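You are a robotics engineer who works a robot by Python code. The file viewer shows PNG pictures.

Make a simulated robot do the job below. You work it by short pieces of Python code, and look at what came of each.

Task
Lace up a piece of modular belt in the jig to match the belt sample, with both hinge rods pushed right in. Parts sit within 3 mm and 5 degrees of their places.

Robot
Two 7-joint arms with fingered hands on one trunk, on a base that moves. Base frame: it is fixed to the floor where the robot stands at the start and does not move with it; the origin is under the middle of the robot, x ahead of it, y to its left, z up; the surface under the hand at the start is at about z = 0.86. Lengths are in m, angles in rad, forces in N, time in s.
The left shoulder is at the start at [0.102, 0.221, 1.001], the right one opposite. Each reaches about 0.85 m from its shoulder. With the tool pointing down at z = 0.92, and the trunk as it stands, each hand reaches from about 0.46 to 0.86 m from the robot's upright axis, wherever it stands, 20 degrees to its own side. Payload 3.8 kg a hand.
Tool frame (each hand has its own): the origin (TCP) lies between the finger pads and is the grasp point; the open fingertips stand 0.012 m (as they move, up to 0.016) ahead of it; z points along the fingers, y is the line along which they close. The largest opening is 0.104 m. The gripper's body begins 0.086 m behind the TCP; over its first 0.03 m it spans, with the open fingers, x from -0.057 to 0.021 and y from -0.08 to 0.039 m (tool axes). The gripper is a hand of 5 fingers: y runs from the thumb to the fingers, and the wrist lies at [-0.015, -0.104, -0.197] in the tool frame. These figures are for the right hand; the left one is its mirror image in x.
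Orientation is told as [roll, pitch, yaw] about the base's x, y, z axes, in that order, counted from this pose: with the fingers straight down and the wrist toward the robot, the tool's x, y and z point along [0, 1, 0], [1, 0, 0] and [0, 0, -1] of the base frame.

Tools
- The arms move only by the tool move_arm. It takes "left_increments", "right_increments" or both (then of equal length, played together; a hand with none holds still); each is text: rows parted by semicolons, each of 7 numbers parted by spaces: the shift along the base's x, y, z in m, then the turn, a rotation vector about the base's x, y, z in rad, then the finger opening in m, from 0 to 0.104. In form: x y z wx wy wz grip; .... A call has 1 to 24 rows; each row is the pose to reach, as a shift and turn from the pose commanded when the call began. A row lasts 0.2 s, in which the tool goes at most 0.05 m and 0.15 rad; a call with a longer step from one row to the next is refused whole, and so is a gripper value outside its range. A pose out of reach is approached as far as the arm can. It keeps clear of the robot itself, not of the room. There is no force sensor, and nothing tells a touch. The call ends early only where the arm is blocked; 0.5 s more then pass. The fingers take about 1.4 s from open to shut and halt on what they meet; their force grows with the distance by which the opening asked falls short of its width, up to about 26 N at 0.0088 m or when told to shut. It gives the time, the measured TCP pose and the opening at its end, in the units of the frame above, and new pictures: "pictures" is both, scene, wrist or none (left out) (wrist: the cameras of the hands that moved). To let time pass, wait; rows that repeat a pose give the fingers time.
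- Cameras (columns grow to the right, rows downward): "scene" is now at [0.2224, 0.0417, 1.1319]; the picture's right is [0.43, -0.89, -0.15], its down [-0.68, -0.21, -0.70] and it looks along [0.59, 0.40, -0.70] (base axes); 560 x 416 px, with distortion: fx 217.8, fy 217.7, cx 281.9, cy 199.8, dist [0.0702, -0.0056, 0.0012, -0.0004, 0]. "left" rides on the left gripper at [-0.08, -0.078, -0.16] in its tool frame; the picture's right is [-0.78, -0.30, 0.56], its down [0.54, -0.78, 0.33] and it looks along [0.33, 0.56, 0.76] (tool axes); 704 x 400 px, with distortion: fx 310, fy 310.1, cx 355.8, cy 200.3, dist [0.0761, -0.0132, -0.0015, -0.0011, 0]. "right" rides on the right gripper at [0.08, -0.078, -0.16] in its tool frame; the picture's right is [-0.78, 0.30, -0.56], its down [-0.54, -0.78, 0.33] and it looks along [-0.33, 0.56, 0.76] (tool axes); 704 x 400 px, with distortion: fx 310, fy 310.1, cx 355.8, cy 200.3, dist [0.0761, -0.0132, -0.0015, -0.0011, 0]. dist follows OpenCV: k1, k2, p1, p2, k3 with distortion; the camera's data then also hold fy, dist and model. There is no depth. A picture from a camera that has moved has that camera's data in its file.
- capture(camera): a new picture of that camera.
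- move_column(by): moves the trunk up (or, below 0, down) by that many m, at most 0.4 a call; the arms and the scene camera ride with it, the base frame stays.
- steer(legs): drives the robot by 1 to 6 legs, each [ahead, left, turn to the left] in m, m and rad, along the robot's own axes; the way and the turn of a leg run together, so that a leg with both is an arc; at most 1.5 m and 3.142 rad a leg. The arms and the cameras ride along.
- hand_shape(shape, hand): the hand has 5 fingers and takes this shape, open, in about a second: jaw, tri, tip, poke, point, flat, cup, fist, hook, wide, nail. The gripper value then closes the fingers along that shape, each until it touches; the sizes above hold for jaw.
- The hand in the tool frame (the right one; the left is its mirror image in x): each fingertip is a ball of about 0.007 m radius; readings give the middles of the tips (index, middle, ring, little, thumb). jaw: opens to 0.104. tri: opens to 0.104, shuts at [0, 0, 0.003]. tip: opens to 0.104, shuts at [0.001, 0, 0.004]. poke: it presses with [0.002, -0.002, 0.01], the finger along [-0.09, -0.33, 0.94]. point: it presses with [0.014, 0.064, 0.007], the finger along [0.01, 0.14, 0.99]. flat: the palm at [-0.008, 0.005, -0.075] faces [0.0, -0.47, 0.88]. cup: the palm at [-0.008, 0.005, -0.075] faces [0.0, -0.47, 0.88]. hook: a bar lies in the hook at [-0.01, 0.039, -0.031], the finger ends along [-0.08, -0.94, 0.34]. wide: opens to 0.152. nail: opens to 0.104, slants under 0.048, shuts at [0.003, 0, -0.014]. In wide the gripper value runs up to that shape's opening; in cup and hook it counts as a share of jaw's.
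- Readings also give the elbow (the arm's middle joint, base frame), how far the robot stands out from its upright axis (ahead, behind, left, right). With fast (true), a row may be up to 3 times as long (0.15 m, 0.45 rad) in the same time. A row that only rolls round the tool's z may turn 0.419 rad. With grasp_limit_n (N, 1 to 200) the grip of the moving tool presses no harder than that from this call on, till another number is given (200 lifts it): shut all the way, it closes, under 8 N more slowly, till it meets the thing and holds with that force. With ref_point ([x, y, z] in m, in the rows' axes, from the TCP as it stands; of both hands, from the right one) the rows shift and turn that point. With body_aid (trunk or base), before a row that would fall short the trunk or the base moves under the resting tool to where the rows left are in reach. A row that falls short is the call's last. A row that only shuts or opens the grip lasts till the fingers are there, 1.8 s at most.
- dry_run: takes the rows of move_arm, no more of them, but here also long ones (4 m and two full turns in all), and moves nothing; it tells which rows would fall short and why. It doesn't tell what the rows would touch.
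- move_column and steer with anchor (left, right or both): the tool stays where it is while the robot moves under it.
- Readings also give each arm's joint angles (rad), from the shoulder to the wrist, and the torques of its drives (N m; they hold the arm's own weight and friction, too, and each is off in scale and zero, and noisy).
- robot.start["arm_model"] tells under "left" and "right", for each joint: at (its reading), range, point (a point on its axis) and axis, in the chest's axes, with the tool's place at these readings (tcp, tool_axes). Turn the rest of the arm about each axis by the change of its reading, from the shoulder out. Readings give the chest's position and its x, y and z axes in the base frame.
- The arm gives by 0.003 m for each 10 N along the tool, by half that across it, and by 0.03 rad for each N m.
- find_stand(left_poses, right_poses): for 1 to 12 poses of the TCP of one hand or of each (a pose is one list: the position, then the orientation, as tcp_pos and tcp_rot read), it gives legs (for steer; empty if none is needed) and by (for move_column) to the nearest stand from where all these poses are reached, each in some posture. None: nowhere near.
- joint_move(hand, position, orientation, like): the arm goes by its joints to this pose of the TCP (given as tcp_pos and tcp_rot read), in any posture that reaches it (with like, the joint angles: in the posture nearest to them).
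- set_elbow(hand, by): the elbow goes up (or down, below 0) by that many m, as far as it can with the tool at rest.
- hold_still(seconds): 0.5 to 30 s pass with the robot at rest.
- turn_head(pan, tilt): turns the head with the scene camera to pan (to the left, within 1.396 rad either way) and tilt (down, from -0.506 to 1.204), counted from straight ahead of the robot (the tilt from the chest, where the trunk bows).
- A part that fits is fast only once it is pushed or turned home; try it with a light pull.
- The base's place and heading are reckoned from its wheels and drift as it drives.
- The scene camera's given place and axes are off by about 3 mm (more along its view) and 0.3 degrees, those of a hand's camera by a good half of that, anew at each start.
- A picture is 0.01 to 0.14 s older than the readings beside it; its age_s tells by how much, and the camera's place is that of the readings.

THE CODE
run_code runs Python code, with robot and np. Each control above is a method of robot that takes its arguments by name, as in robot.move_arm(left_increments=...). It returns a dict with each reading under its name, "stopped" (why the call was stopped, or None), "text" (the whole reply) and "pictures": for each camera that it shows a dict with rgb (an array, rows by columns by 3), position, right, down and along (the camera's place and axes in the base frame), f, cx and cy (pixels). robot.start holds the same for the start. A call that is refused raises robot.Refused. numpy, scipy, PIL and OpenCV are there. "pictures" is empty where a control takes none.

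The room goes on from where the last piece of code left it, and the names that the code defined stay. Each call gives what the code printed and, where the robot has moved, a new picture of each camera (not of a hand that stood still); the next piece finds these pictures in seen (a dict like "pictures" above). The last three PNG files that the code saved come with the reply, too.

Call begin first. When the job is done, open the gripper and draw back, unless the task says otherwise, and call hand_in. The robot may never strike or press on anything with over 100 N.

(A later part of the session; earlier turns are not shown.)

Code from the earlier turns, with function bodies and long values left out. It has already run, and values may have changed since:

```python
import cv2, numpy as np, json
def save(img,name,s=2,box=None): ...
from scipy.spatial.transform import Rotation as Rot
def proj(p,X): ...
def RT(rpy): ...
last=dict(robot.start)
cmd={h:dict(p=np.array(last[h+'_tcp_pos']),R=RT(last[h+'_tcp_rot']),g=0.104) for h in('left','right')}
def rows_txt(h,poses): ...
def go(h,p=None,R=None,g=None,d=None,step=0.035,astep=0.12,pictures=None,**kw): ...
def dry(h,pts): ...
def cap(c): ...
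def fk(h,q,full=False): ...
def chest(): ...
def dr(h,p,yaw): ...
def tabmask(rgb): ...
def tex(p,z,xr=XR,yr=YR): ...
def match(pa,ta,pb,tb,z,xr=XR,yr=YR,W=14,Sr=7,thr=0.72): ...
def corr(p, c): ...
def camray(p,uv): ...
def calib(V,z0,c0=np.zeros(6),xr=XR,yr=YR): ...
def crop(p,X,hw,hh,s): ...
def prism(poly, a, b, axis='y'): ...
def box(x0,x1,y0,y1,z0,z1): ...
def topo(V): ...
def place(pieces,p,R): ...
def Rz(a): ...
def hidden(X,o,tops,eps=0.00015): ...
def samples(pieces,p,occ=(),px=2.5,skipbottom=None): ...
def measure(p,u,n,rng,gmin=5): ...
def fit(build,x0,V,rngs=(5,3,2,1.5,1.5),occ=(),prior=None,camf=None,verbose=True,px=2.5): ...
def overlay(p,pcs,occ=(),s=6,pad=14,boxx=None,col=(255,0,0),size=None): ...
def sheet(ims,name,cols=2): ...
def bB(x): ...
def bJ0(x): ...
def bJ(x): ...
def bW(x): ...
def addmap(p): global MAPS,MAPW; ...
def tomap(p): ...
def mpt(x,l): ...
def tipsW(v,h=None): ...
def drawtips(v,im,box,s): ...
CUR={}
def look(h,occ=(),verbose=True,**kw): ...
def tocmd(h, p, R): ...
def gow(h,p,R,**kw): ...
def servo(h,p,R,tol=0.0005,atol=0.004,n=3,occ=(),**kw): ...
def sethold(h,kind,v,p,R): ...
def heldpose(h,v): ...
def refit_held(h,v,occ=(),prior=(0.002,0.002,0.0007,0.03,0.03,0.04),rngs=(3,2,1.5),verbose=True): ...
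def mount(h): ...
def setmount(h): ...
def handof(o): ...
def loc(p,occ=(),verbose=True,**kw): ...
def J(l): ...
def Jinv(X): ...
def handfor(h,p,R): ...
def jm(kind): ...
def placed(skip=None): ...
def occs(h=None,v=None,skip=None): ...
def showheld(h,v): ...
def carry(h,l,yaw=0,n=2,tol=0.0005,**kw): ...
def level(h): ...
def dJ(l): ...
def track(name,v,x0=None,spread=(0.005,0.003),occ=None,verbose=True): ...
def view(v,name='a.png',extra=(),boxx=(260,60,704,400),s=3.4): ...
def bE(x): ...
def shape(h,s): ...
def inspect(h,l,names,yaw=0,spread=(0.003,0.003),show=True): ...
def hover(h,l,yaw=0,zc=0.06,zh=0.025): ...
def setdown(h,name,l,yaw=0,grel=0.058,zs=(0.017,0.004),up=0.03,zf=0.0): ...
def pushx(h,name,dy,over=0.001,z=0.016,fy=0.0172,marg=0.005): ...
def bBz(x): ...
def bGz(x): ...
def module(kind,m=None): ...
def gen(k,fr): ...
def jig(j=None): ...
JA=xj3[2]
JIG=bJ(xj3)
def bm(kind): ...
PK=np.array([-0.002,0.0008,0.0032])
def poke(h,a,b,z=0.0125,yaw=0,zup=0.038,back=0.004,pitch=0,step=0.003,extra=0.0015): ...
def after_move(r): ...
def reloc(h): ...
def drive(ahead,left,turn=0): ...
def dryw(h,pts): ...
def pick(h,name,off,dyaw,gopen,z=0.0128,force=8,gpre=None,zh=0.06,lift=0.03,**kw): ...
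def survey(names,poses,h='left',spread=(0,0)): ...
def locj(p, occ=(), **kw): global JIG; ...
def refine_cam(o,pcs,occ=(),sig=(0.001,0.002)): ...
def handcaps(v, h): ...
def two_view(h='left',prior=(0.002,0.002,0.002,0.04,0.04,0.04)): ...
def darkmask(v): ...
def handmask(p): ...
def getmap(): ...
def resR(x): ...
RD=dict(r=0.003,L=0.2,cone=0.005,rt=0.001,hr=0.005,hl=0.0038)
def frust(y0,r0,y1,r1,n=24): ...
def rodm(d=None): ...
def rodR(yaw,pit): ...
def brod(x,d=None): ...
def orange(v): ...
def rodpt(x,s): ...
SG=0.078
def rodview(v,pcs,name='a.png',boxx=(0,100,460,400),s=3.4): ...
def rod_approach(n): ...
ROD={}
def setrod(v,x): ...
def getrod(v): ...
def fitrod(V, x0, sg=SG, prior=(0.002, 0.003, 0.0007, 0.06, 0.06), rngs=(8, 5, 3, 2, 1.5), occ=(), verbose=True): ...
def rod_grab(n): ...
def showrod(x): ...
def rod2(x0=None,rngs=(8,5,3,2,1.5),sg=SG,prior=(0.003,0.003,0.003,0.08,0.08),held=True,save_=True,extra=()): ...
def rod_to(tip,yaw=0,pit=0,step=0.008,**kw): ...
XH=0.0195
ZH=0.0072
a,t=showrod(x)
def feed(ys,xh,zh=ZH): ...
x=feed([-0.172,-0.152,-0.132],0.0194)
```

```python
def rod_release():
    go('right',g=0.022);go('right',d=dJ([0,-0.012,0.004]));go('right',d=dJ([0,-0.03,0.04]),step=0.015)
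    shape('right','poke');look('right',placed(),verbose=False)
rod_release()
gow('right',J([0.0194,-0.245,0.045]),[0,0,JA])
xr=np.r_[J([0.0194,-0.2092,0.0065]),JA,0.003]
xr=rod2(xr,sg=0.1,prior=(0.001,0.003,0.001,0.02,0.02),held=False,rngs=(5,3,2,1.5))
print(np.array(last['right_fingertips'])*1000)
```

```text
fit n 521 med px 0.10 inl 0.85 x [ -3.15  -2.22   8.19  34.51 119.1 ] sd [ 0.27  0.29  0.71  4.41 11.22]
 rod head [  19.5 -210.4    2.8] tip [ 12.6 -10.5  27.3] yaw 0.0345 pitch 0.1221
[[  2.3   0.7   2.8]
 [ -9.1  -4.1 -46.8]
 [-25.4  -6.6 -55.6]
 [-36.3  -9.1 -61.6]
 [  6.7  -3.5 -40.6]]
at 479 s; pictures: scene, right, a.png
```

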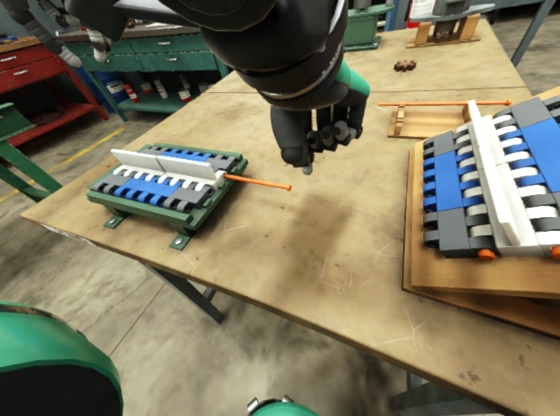

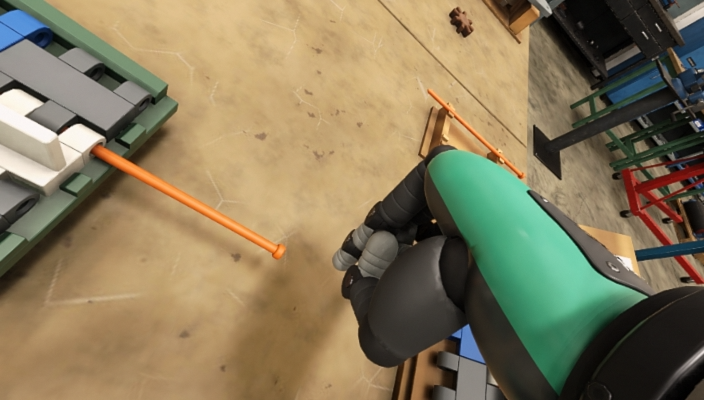

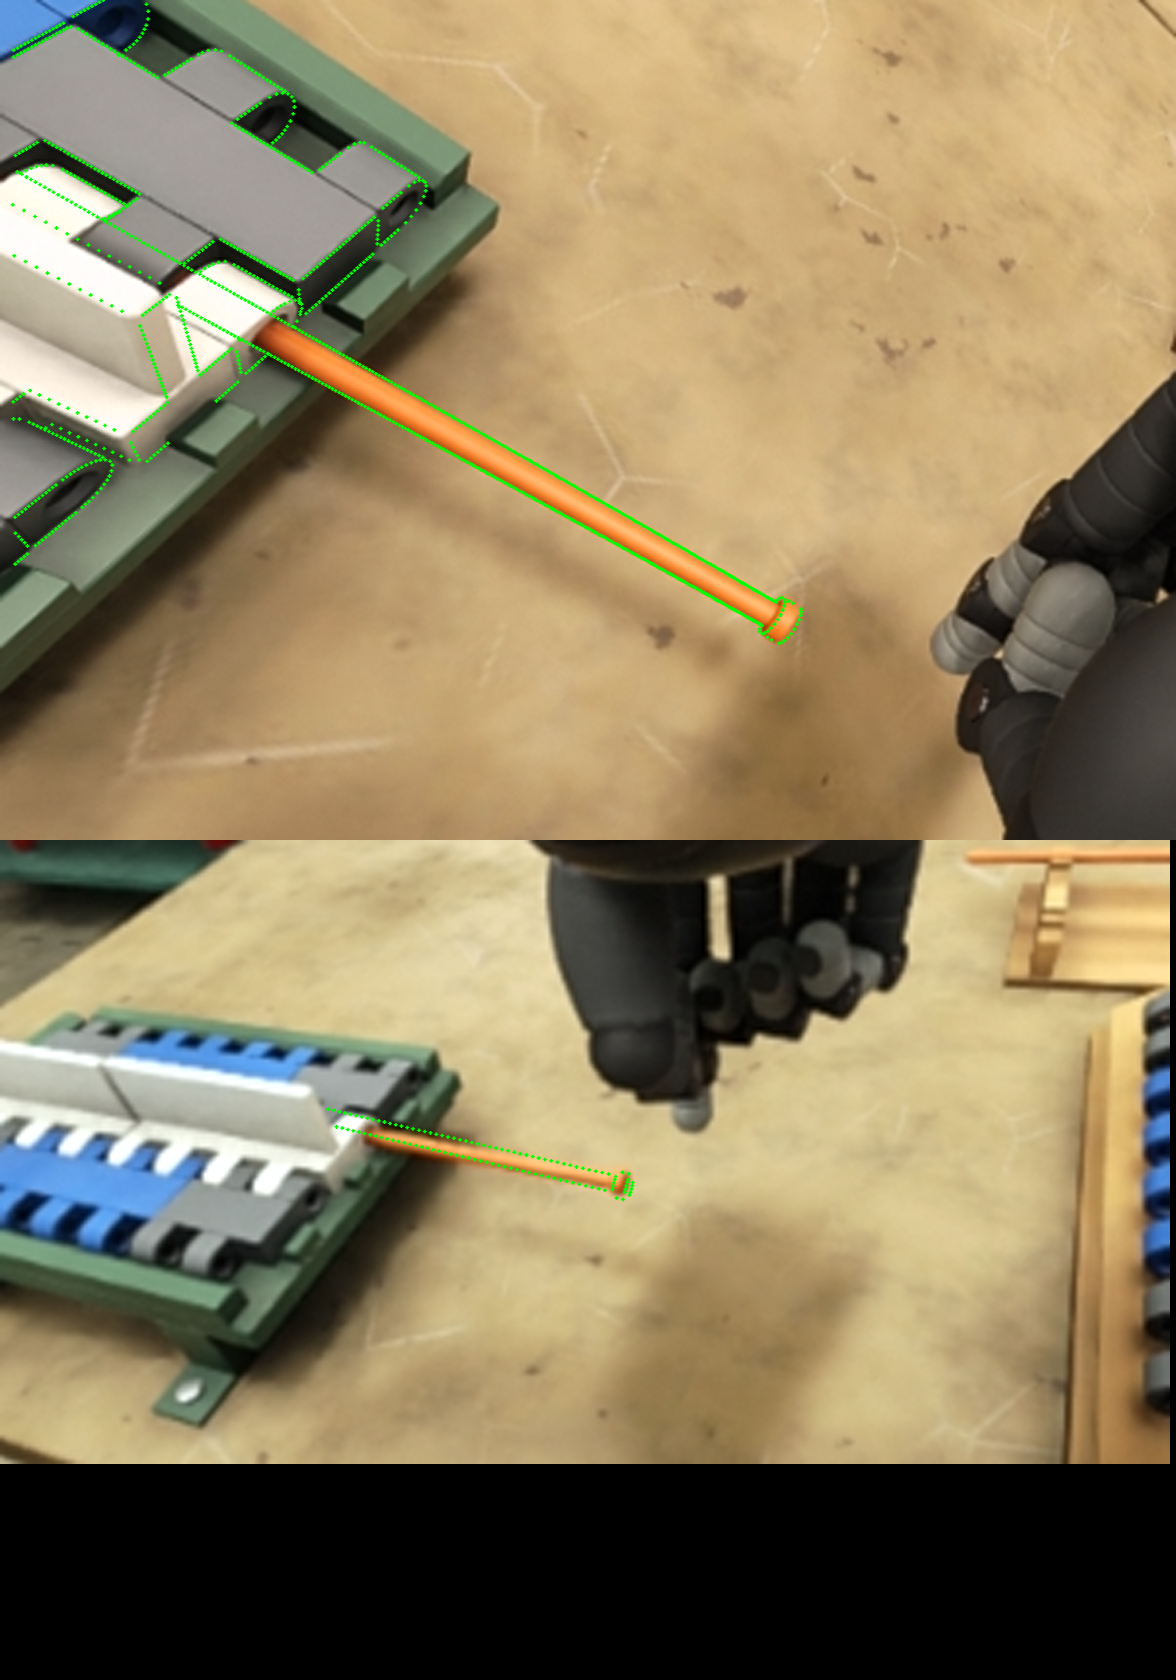

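```python
import inspect as _insp
v=look('right')
print(Jinv(v['hp']), v['hR'])
print([k for k in v.keys()])
save(v['rgb'],'a.png') if False else None
```

```text
loc right id 360 shift mm [ 0.5 -0.5  0.4] hand [415.8 143.  945.3] [0.0032 0.0007 0.065 ] vs cmd [-0.2  1.7  0.6]
[ 0.0193 -0.2439  0.0453] [[-0.0649  0.9979 -0.0009]
 [ 0.9979  0.0649  0.0031]
 [ 0.0032 -0.0007 -1.    ]]
['position', 'right', 'down', 'along', 'f', 'cx', 'cy', 'fy', 'dist', 'model', 'age_s', 'rgb', 'cam', 'left_p', 'left_R', 'left_tips', 'right_p', 'right_R', 'right_tips', 'id', 'mask', 'lin', 'hp', 'hR']
at 479 s; pictures: none, as the robot has not moved
```

```python
print(PK, np.round(v['right_tips']*1000,1))
sc=cap('scene')
from PIL import Image
im=Image.fromarray(v['rgb']).resize((1408,800),Image.LANCZOS);im.save('a.png')
Image.fromarray(sc['rgb']).resize((1400,1040),Image.LANCZOS).save('b.png')
```

```text
[-0.002   0.0008  0.0032] [[  2.3   0.7   2.8]
 [ -9.1  -4.1 -46.8]
 [-25.4  -6.6 -55.6]
 [-36.3  -9.1 -61.6]
 [  6.7  -3.5 -40.6]]
at 479 s; pictures: a.png, b.png
```

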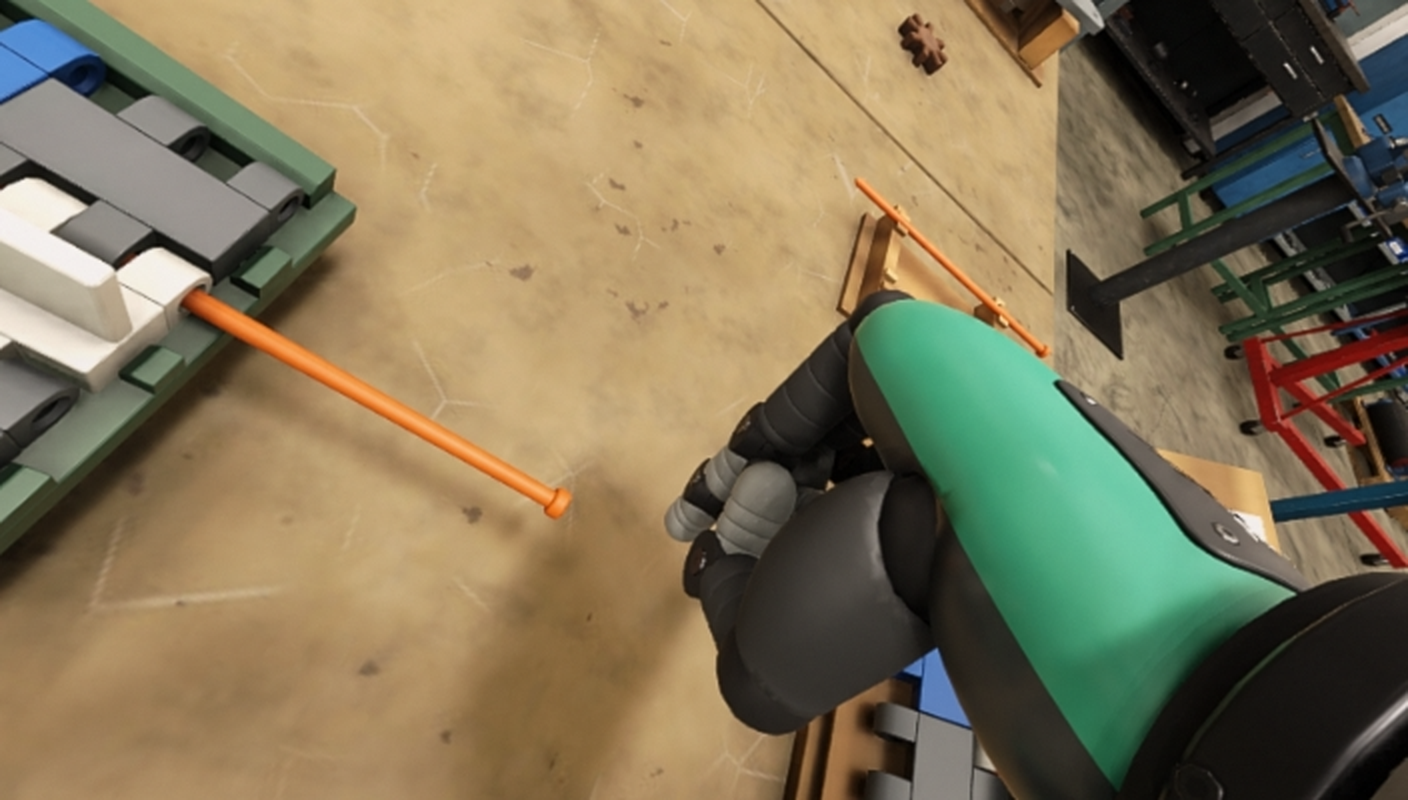

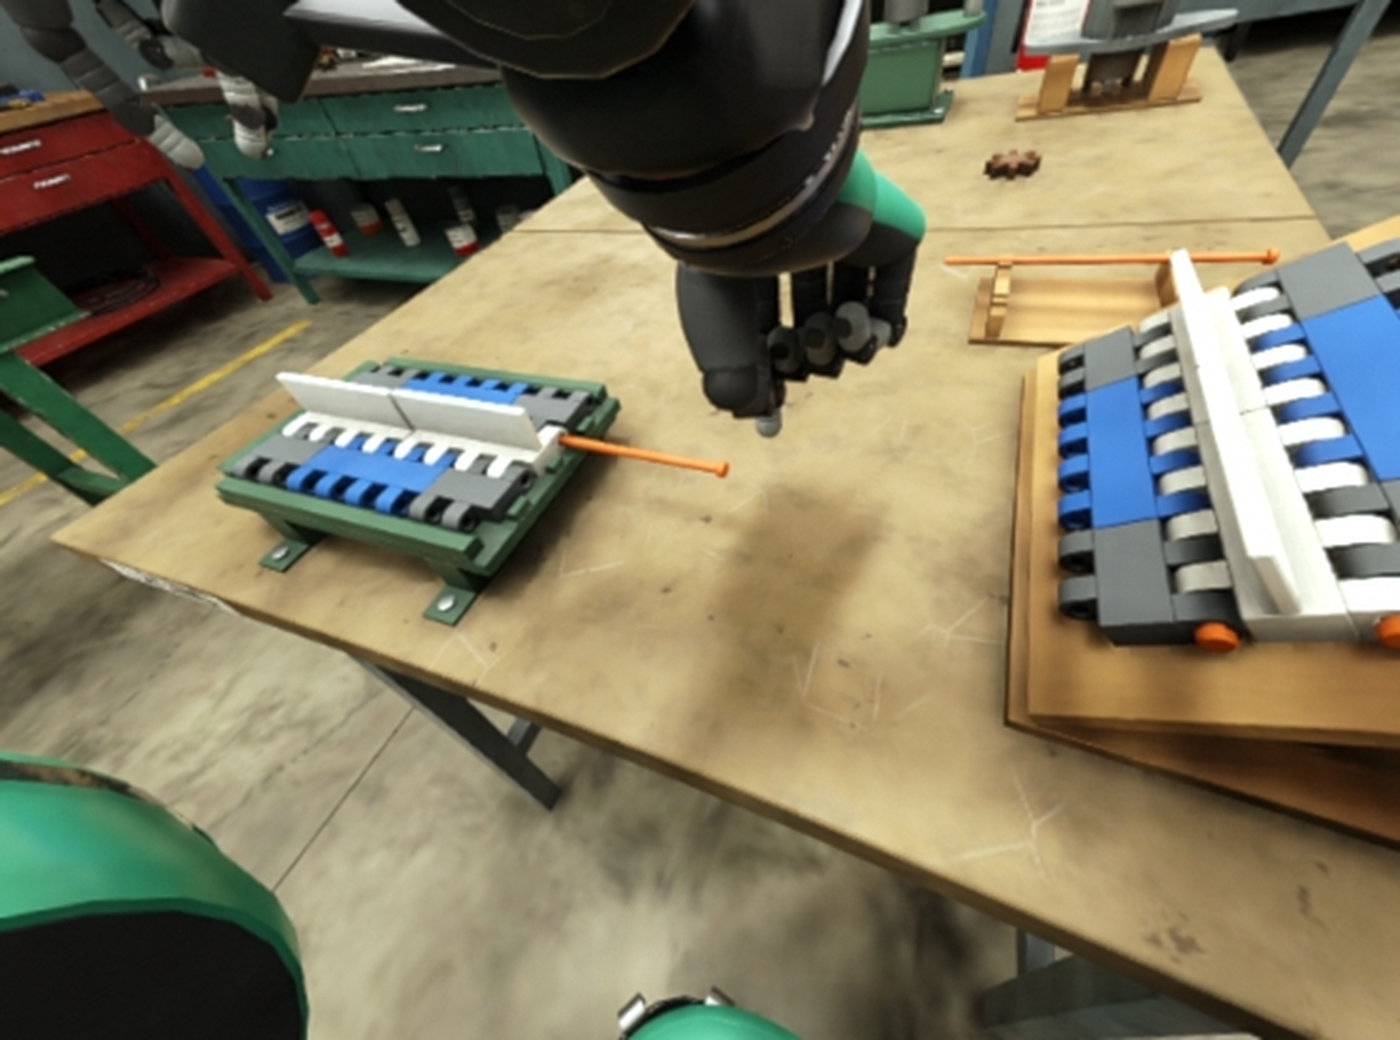

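```python
PKR=np.array([0.0022,0.0007,0.003])
def pkpose(q,roll=0.0,yaw=0.0,pitch=0.0):
    R=Rz(JA+yaw)@RT([roll,pitch,0]);return J(q)-R@PKR,R
def tipJ(v): return Jinv(v['hp']+v['hR']@PKR)
v0=CUR['right']
p,R=pkpose([0.0194,-0.232,0.02],0.25)
print(R[:,2])
gow('right',p,R,step=0.015);v1=look('right',placed(),verbose=False)
p,R=pkpose([0.0194,-0.228,0.006],0.25)
v2=servo('right',p,R,n=2,tol=0.0007,atol=0.012,occ=placed(),step=0.01)
print('tip',np.round(tipJ(v2)*1000,1),np.round(Jinv(tipsW(v2))[0]*1000,1))
x0=np.r_[J([0.0195,-0.210,0.0055]),JA,0.01]
sc=loc(cap('scene'),placed()+handcaps(v2,'right'),sig=(0.004,0.006),verbose=False);sc=refine_cam(sc,JIG+placed(),handcaps(v2,'right')+brod(x0))
x=fitrod([v0,v1,v2,sc],x0,sg=0.109,prior=(0.0005,0.004,0.0005,0.03,0.03),rngs=(5,3,2,1.5),occ=placed()+JIG)
showrod(x);xr=x
sheet([overlay(v2,brod(x)+placed(),occ=JIG,boxx=(0,30,420,330),s=2.8,col=(0,255,0)),overlay(sc,brod(x),occ=placed()+JIG,boxx=(130,100,430,260),s=3.9,col=(0,255,0))],'a.png',1)
```

```text
[-0.0154  0.2469 -0.9689]
 servo err mm [-0.1 -0.   0.7] rot [-0.0021 -0.0011 -0.0054]
 servo err mm [-0.1  0.2  0.2] rot [-0.0016 -0.0005  0.0032]
tip [  19.3 -227.8    6.2] [  19.3 -227.8    6.5]
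fit n 1199 med px 0.12 inl 0.85 x [-3.09 -0.79  7.73 26.15 88.  ] sd [0.26 0.2  0.66 3.74 9.14]
 rod head [  19.2 -210.     3.7] tip [14.  -9.6 23.4] yaw 0.0262 pitch 0.0980
at 482 s; pictures: scene, right, a.png
```

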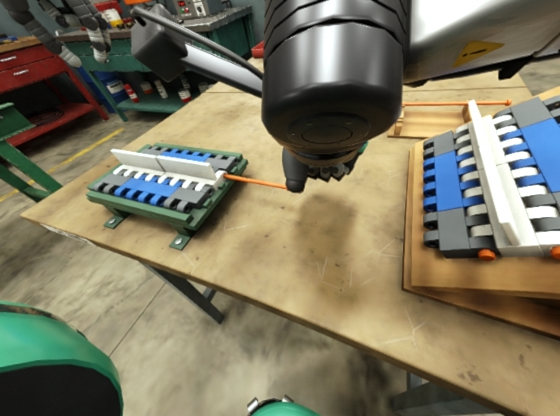

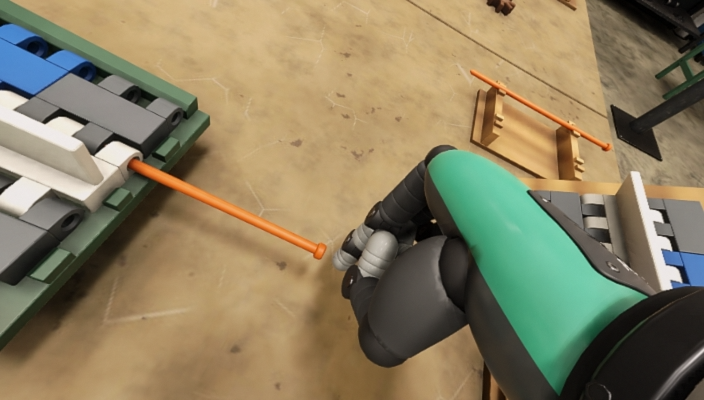

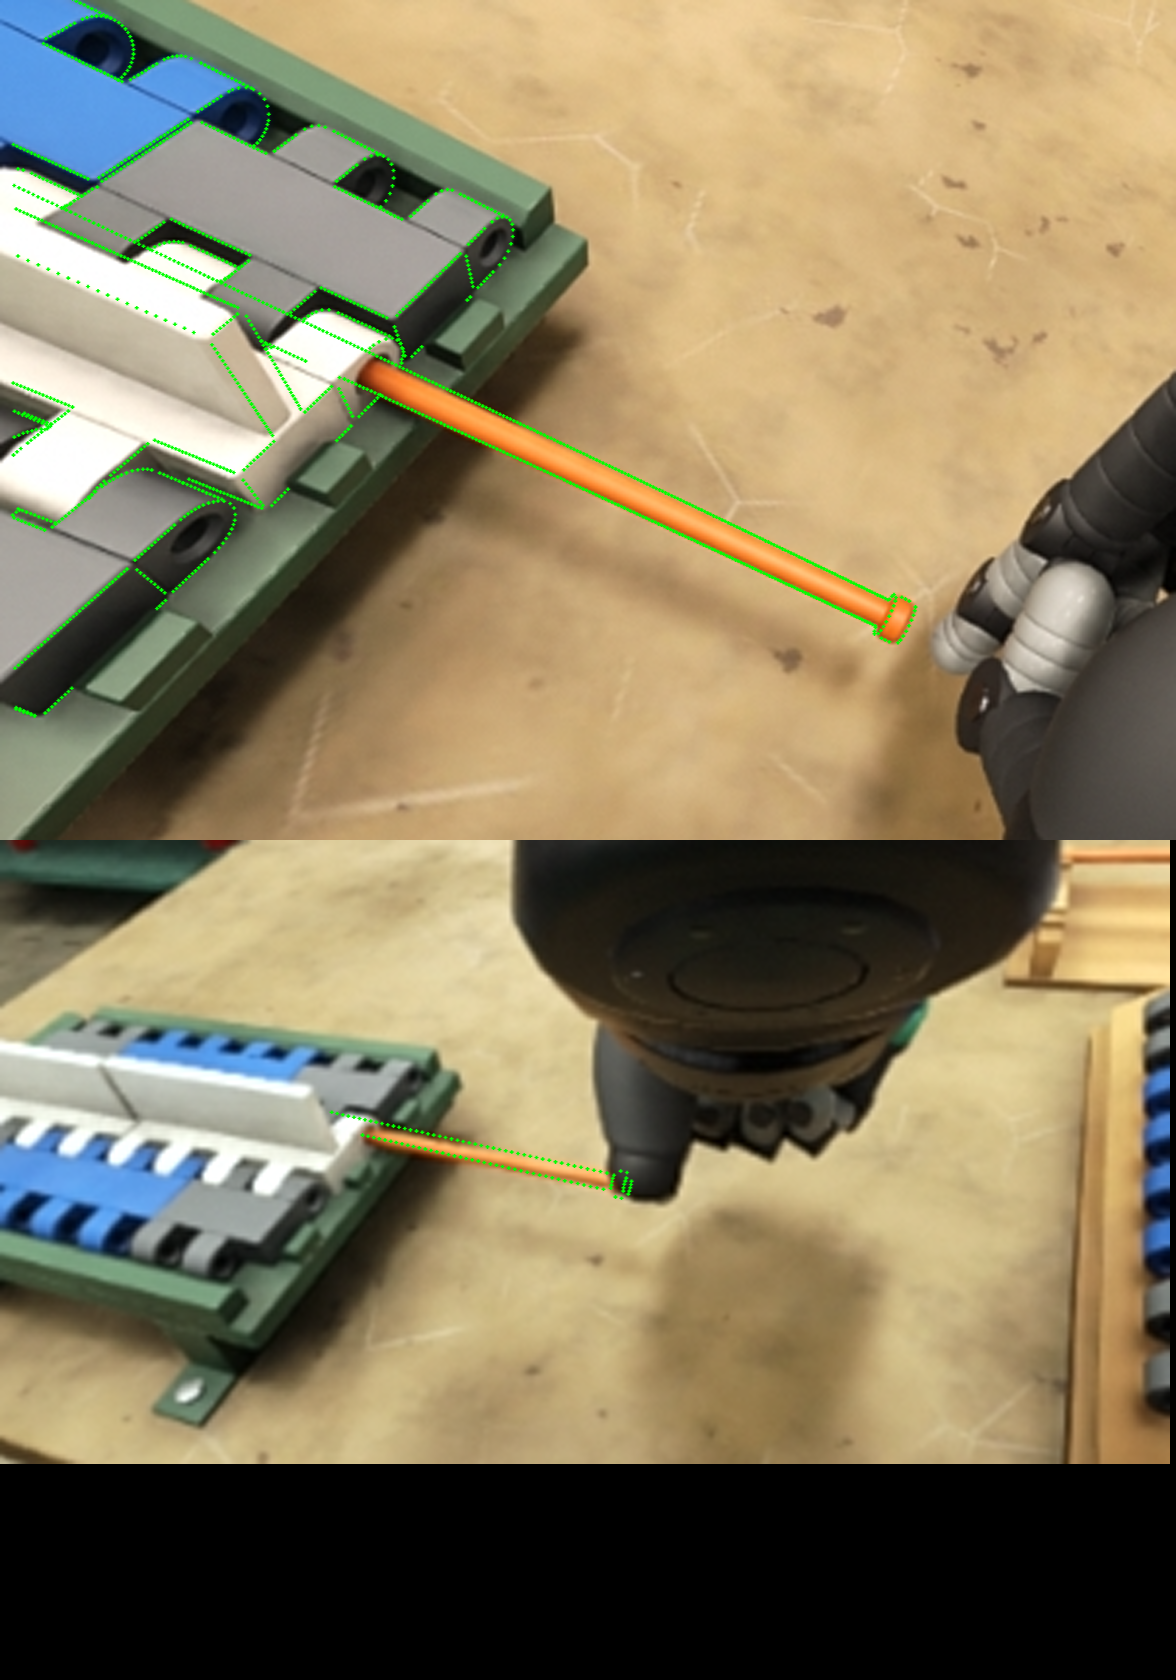

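```python
def hrod(y):
    # y: head underside (jig xyz), entry x, entry z
    H=J(y[:3]);E=J([y[3],-0.1,y[4]]);d=E-H;L=np.linalg.norm(d);d/=L
    dd=dict(RD);dd['L']=max(L,0.002)+0.0004;dd['cone']=0.0004;dd['rt']=0.003
    return brod(np.r_[H,np.arctan2(-d[0],d[1]),np.arcsin(d[2])],dd)
def headfit(V,y0,prior=(0.002,0.004,0.002,0.0005,0.0004),rngs=(6,4,2,1.5),occ=()):
    y=fit(hrod,y0,[orange(v) for v in V],rngs=rngs,prior=prior,px=1.0,occ=list(occ)+placed()+JIG,verbose=False)
    print(' head',np.round(y*1000,1),'sd',np.round(fit.sd*1000,1),'med %.2f inl %.2f'%(fit.med,fit.inl));return y
y=headfit([v0,v1,v2],[0.0195,-0.21,0.0055,0.0194,0.0068])
y=headfit([v0,v1,v2,sc],[0.0195,-0.21,0.0055,0.0194,0.0068])
def dots(v,img,pts,box,s):
    for P in pts:
        a,b=proj(v,P)[0];cv2.circle(img,(int((a-box[0]+.5)*s),int((b-box[1]+.5)*s)),4,(0,255,255),-1)
    return img
def headview(v,y,hw=90,hh=60,s=6,name='a.png'):
    u,w=proj(v,J(y[:3]))[0];u=int(np.clip(u,hw,704-hw));w=int(np.clip(w,hh,400-hh));bx=(u-hw,w-hh,u+hw,w+hh)
    im=overlay(v,hrod(y),occ=JIG+placed(),boxx=bx,s=s,col=(0,255,0));im=dots(v,im,[tipsW(v)[0]],bx,s)
    if name: Image.fromarray(im).save(name)
    return im
headview(v2,y)
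```

```text
head [  19.2 -210.1    3.7   16.8   13.4] sd [0.3 0.1 0.6 0.4 0.9] med 0.11 inl 0.86
 head [  19.3 -210.     3.5   16.2   14.9] sd [0.2 0.1 0.4 0.2 0.6] med 0.13 inl 0.85
at 482 s; pictures: a.png
```

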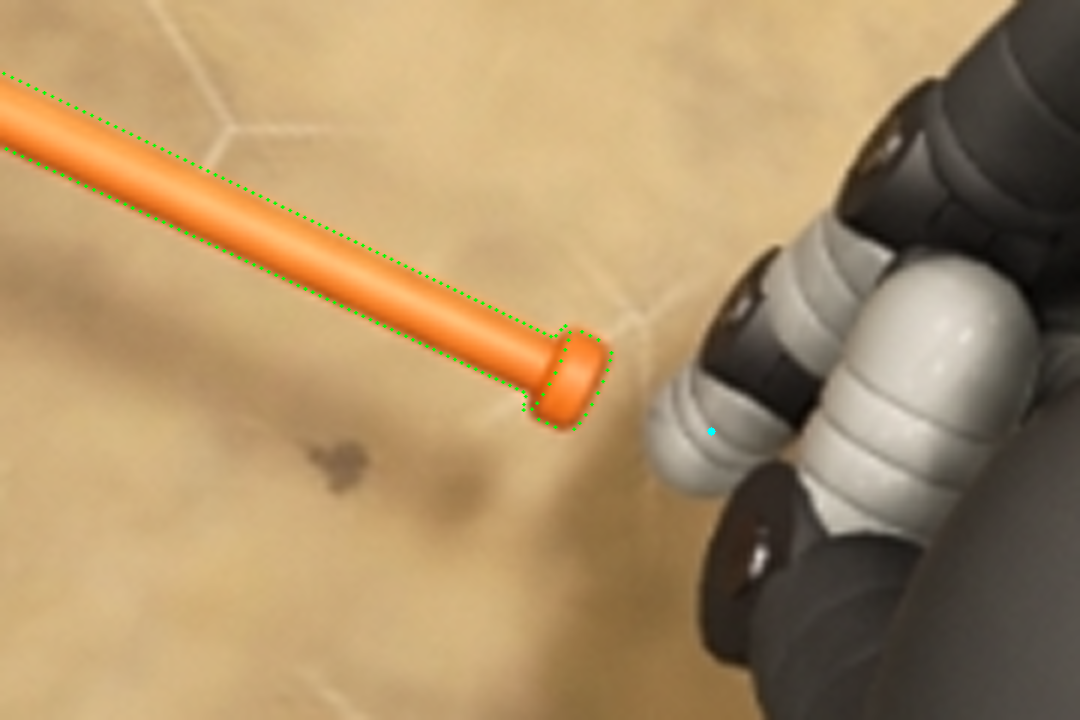

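```python
def push_to(q,roll,yaw=0,pitch=0,step=0.004):
    p,R=pkpose(q,roll,yaw,pitch);r=gow('right',p,R,step=step);v=look('right',placed(),verbose=False)
    print('tip',np.round(tipJ(v)*1000,1),'read',np.round(Jinv(tipsW(v))[0]*1000,1),'aim',np.round(np.array(q)*1000,1),r.get('stopped'))
    return v
def hcheck(v,xh,name='a.png'):
    t=Jinv(tipsW(v))[0];y=headfit([v],[xh,t[1]+0.011,min(0.007,t[2]),xh,0.0068],prior=(0.001,0.004,0.0002,0.0001,0.0001));headview(v,y,name=name);return y
v=push_to([0.0193,-0.224,0.0048],0.25)
v=push_to([0.0193,-0.197,0.0053],0.25);y=hcheck(v,0.0194)
```

```text
tip [  19.5 -224.5    4.5] read [  19.5 -224.5    4.7] aim [  19.3 -224.     4.8] None
tip [  19.6 -197.2    5.3] read [  19.6 -197.2    5.5] aim [  19.3 -197.     5.3] None
 head [  19.6 -184.6    5.5   19.4    6.8] sd [0.1 0.1 0.2 0.1 0.1] med 0.11 inl 0.84
at 484 s; pictures: scene, right, a.png
```

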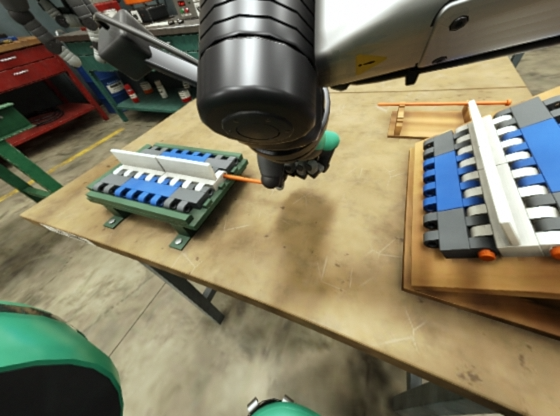

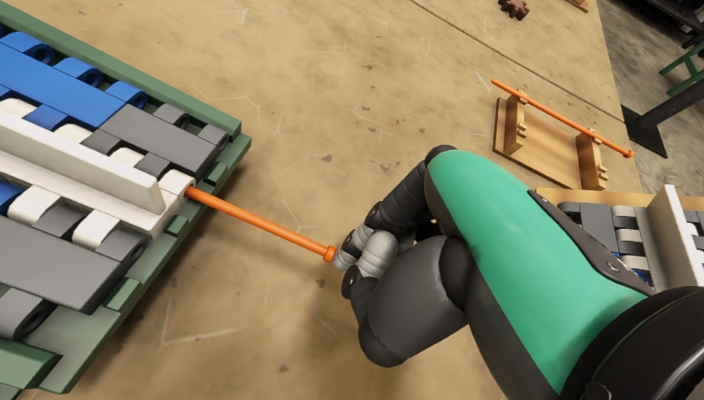

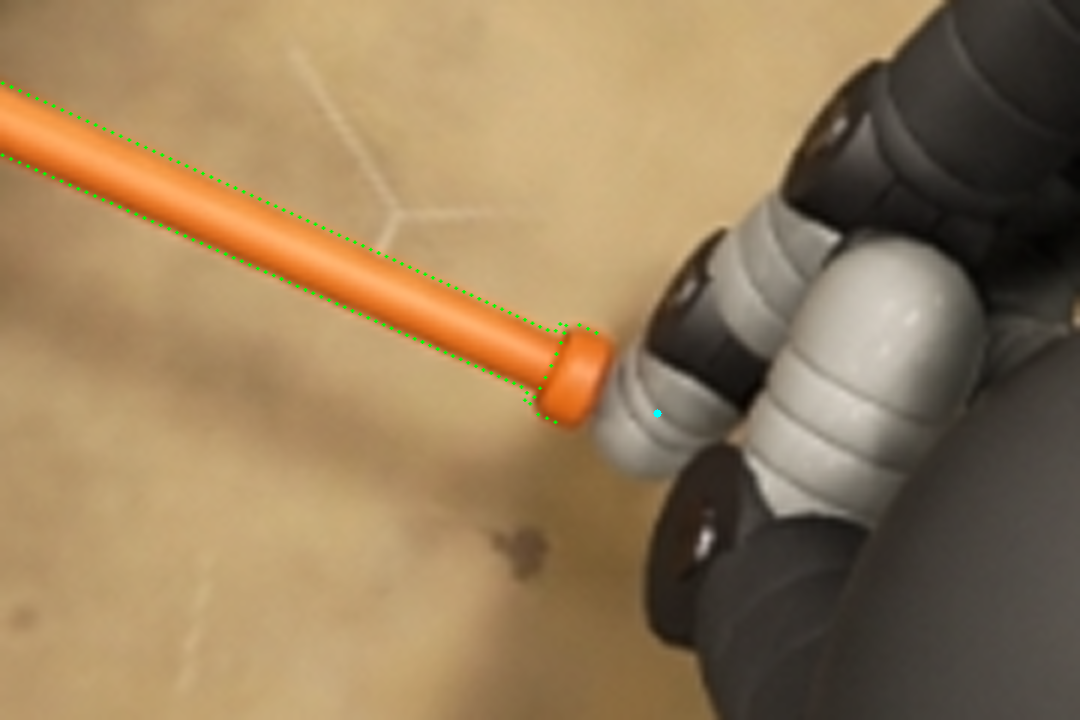

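```python
for q in ([0.0193,-0.172,0.006],[0.0193,-0.147,0.0066]):
    v=push_to(q,0.25);y=hcheck(v,0.0194)
    if abs(y[1]-q[1]-0.0125)>0.002: break
```

```text
tip [  19.3 -171.1    6.1] read [  19.3 -171.     6.3] aim [  19.3 -172.     6. ] None
 head [  19.2 -159.4    6.4   19.4    6.8] sd [0.1 0.2 0.2 0.1 0.1] med 0.16 inl 0.84
tip [  18.9 -148.     5.6] read [  18.9 -148.     5.8] aim [  19.3 -147.     6.6] None
 head [  19.5 -135.4    5.9   19.4    6.8] sd [0.1 0.1 0.2 0.1 0.1] med 0.16 inl 0.86
at 488 s; pictures: scene, right, a.png
```

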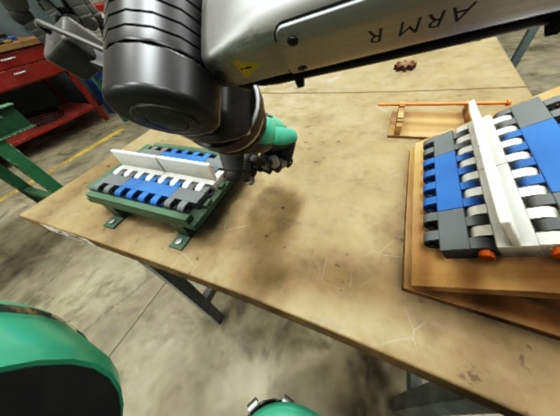

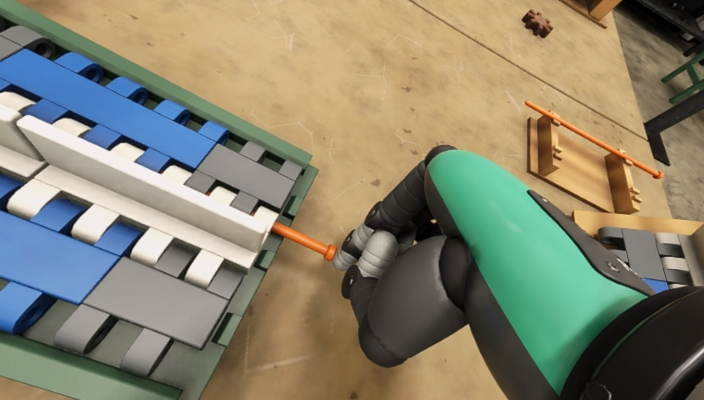

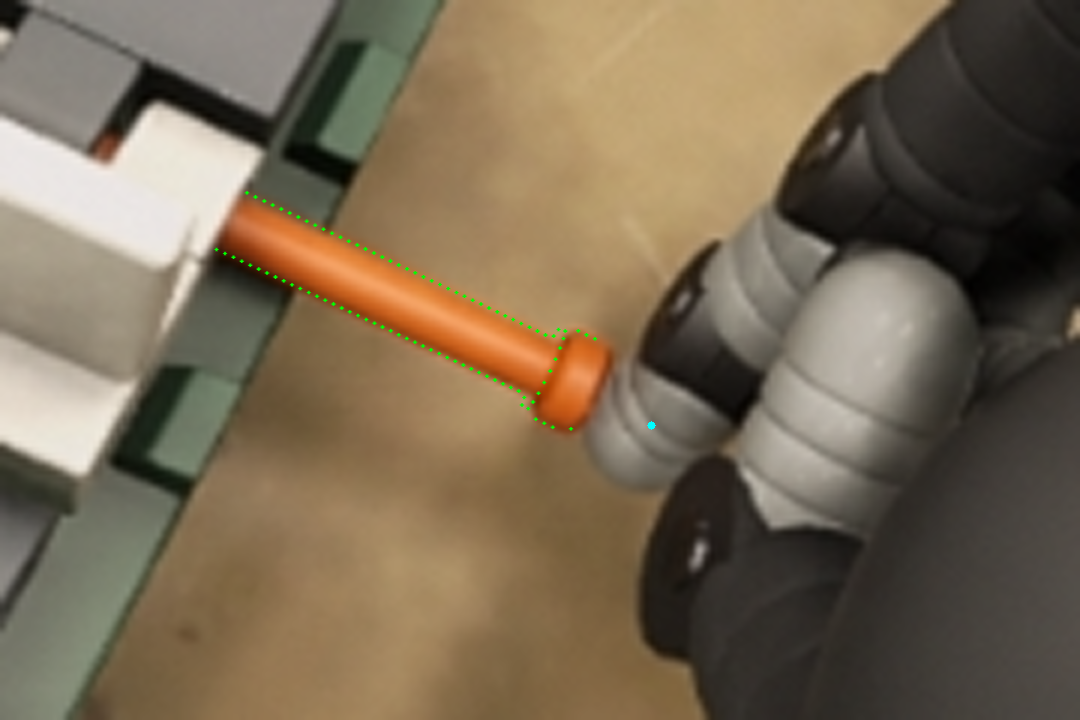

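```python
go('right',d=dJ([0,-0.004,0]));look('right',placed(),verbose=False)
p,R=pkpose([0.0193,-0.153,0.0075],0.45)
p2,_=pkpose([0.0193,-0.105,0.009],0.45)
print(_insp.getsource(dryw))
print(dryw('right',p,R));print(dryw('right',p2,R))
```

```text
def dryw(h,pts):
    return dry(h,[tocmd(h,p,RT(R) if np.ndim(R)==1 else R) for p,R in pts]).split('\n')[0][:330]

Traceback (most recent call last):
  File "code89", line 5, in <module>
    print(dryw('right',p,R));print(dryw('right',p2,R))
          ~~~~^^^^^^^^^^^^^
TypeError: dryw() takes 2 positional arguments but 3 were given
at 489 s; pictures: scene, right
```

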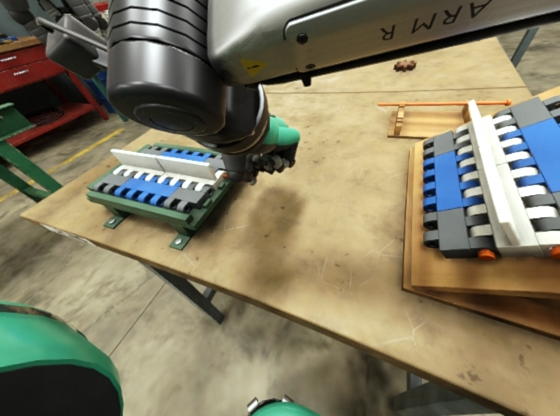

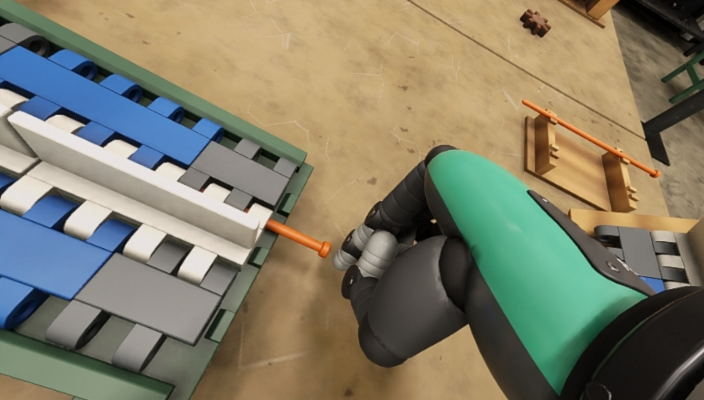

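```python
print(dryw('right',[(p,R),(p2,R)]))
v=servo('right',p,R,n=2,tol=0.0007,atol=0.012,occ=placed(),astep=0.06)
v=push_to([0.0193,-0.133,0.0085],0.45)
v=push_to([0.0193,-0.121,0.009],0.45,step=0.003);y=hcheck(v,0.0194)
print(last.keys())
```

```text
every row is in reach
 servo err mm [-0.2 -0.2 -0.5] rot [0.0023 0.0019 0.002 ]
tip [  20.4 -133.4    8.9] read [  20.4 -133.4    9.1] aim [  19.3 -133.     8.5] None
tip [  18.6 -120.8    9.1] read [  18.6 -120.8    9.4] aim [  19.3 -121.     9. ] None
 head [  19.5 -109.     6.5   19.4    6.8] sd [0.1 0.1 0.2 0.1 0.1] med 0.30 inl 0.70
dict_keys(['stopped', 'text', 'time', 'left_tcp_pos', 'left_tcp_rot', 'left_opening', 'left_shape', 'left_fingertips', 'left_joint angles', 'left_joint torques', 'left_elbow', 'right_tcp_pos', 'right_tcp_rot', 'right_opening', 'right_shape', 'right_fingertips', 'right_joint angles', 'right_joint torques', 'right_elbow', 'trunk travel left (down, up)', 'robot x, y, heading', 'stands out', 'chest position', 'chest axes', 'head pan, tilt', 'pictures', 'arm_model', "right joints allow a turn about the tool's z of", "left joints allow a turn about the tool's z of", 'taken', 'left hand out of reach, approached as far as the arm can'])
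at 493 s; pictures: scene, right, a.png
```

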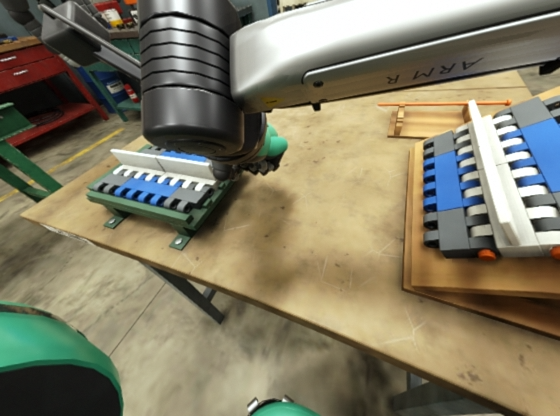

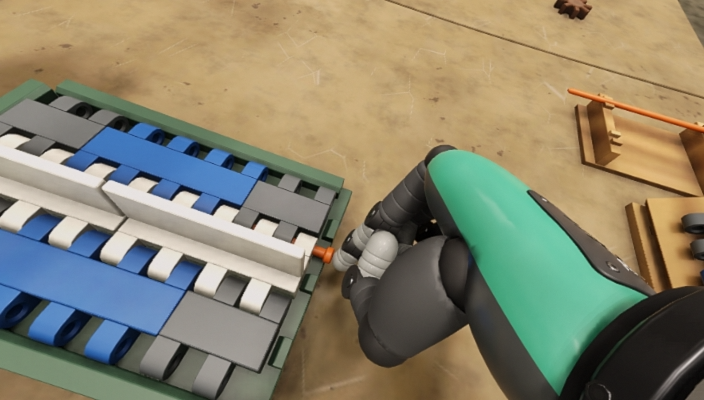

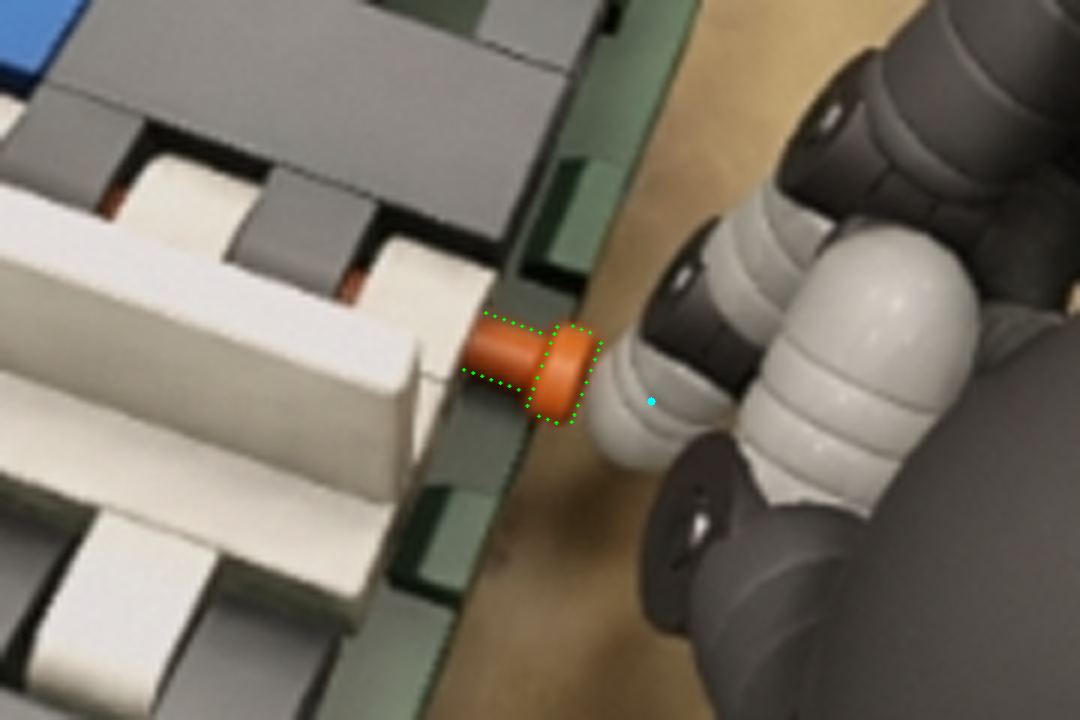

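```python
def creep(d,n,xh,name='a.png'):
    ims=[]
    for i in range(n):
        r=go('right',d=dJ(d),step=0.002);v=look('right',placed(),verbose=False)
        lag=(np.array(last['right_tcp_pos'])-cmd['right']['p'])
        print('tip',np.round(tipJ(v)*1000,1),'read',np.round(Jinv(tipsW(v))[0]*1000,1),'lag',np.round(lag*1000,1),'tq',np.round(last['right_joint torques'],1),r.get('stopped'))
        t=Jinv(tipsW(v))[0];y=headfit([v],[xh,t[1]+0.012,0.0066,xh,0.0068],prior=(0.001,0.004,0.0002,0.0001,0.0001),rngs=(3,2,1.5))
        ims.append(crop(v,J([xh,-0.104,0.007]),60,45,5))
        if r.get('stopped') or abs(lag[1])>0.003: break
    sheet(ims,name,2);return v
print(np.round(last['right_joint torques'],1),np.round((np.array(last['right_tcp_pos'])-cmd['right']['p'])*1000,1))
v=creep([0.0001,0.002,0],4,0.0194)
```

```text
[10.5  2.6  7.4 -2.  -0.7 -0.2  0. ] [-0.8 -1.3  0.2]
tip [  19.7 -118.9    9.1] read [  19.7 -118.9    9.3] lag [ 0.4  0.2 -0.1] tq [10.8  3.6  7.7 -1.4 -0.7 -0.1  0. ] None
 head [  19.1 -107.1    6.5   19.4    6.8] sd [0.2 0.3 0.3 0.1 0.1] med 0.33 inl 0.76
tip [  19.3 -116.6    8.4] read [  19.3 -116.6    8.6] lag [-1.  -0.3 -1.5] tq [11.3  3.   7.9 -2.  -0.6 -0.  -0. ] None
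 head [  19.5 -105.1    6.6   19.4    6.8] sd [0.2 0.2 0.2 0.1 0.1] med 0.26 inl 0.61
tip [  19.1 -115.4    9. ] read [  19.1 -115.4    9.2] lag [ 0.7 -1.9  0.1] tq [11.5  3.   7.8 -1.9 -0.6 -0.  -0. ] None
 head [  19.7 -103.3    6.5   19.4    6.8] sd [0.1 0.2 0.2 0.1 0.1] med 0.26 inl 0.74
tip [  19.6 -112.7    8.9] read [  19.6 -112.7    9.2] lag [0.6 0.9 1.7] tq [11.4  2.9  8.  -2.1 -0.6 -0.  -0.1] None
 head [  19.4 -101.2    6.9   19.4    6.8] sd [0.1 0.2 0.1 0.1 0.1] med 0.11 inl 0.73
at 496 s; pictures: scene, right, a.png
```

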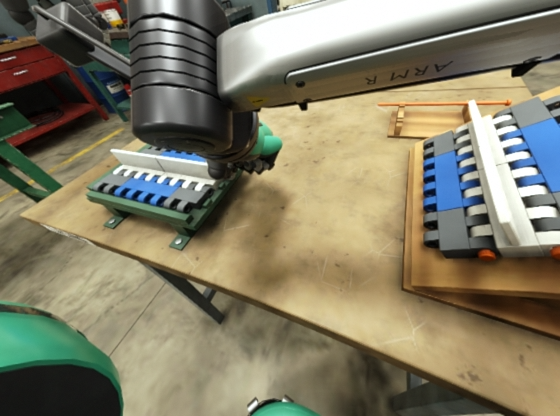

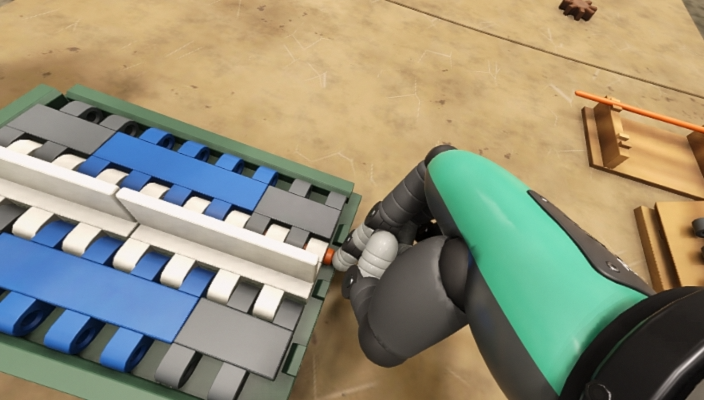

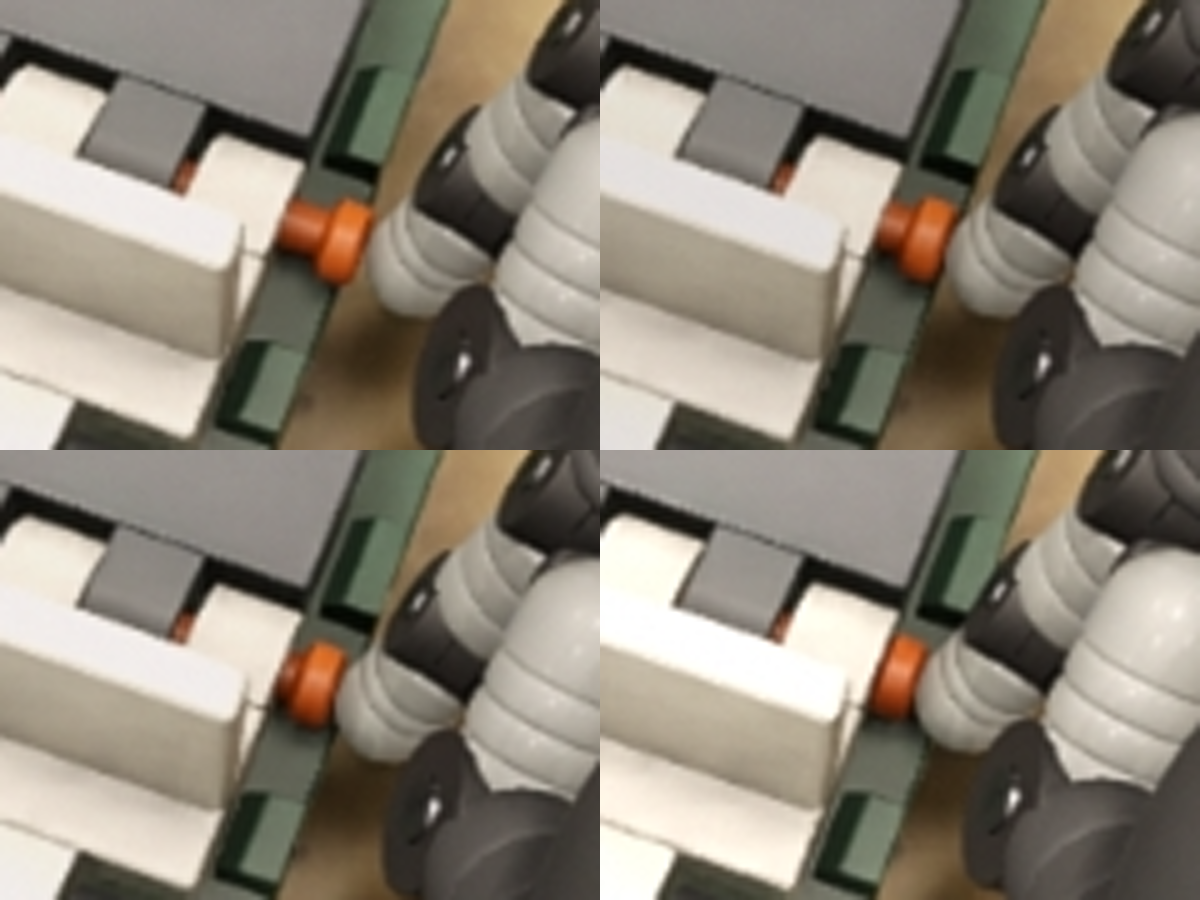

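```python
v=creep([0,0.001,0],4,0.0194)
```

```text
tip [  19.5 -111.6    8.8] read [  19.5 -111.6    9. ] lag [-0.9 -0.1  0.4] tq [10.7  3.1  7.6 -1.9 -0.7 -0.1 -0. ] None
 head [  19.4 -100.     6.6   19.4    6.8] sd [0.1 0.1 0.2 0.1 0.1] med 0.27 inl 0.74
tip [  19.5 -111.6    8.7] read [  19.5 -111.6    9. ] lag [-0.8 -1.1  0.3] tq [10.9  3.4  7.8 -1.4 -0.6 -0.1 -0. ] None
 head [  19.4 -100.     6.7   19.4    6.8] sd [0.1 0.1 0.2 0.1 0.1] med 0.08 inl 0.84
tip [  19.7 -110.2    9.1] read [  19.7 -110.2    9.3] lag [-0.5 -0.2 -0.3] tq [10.7  2.7  8.  -1.8 -0.7 -0.4 -0. ] None
 head [ 19.4 -98.2   6.6  19.4   6.8] sd [1.  4.  0.2 0.1 0.1] med 0.00 inl 1.00
tip [  19.9 -109.6    9.3] read [  19.9 -109.6    9.6] lag [-0.1 -0.9  1.4] tq [10.8  2.2  8.1 -1.9 -0.8 -0.6  0.1] None
 head [ 19.4 -97.6   6.6  19.4   6.8] sd [1.  4.  0.2 0.1 0.1] med 0.00 inl 1.00
at 498 s; pictures: scene, right, a.png
```

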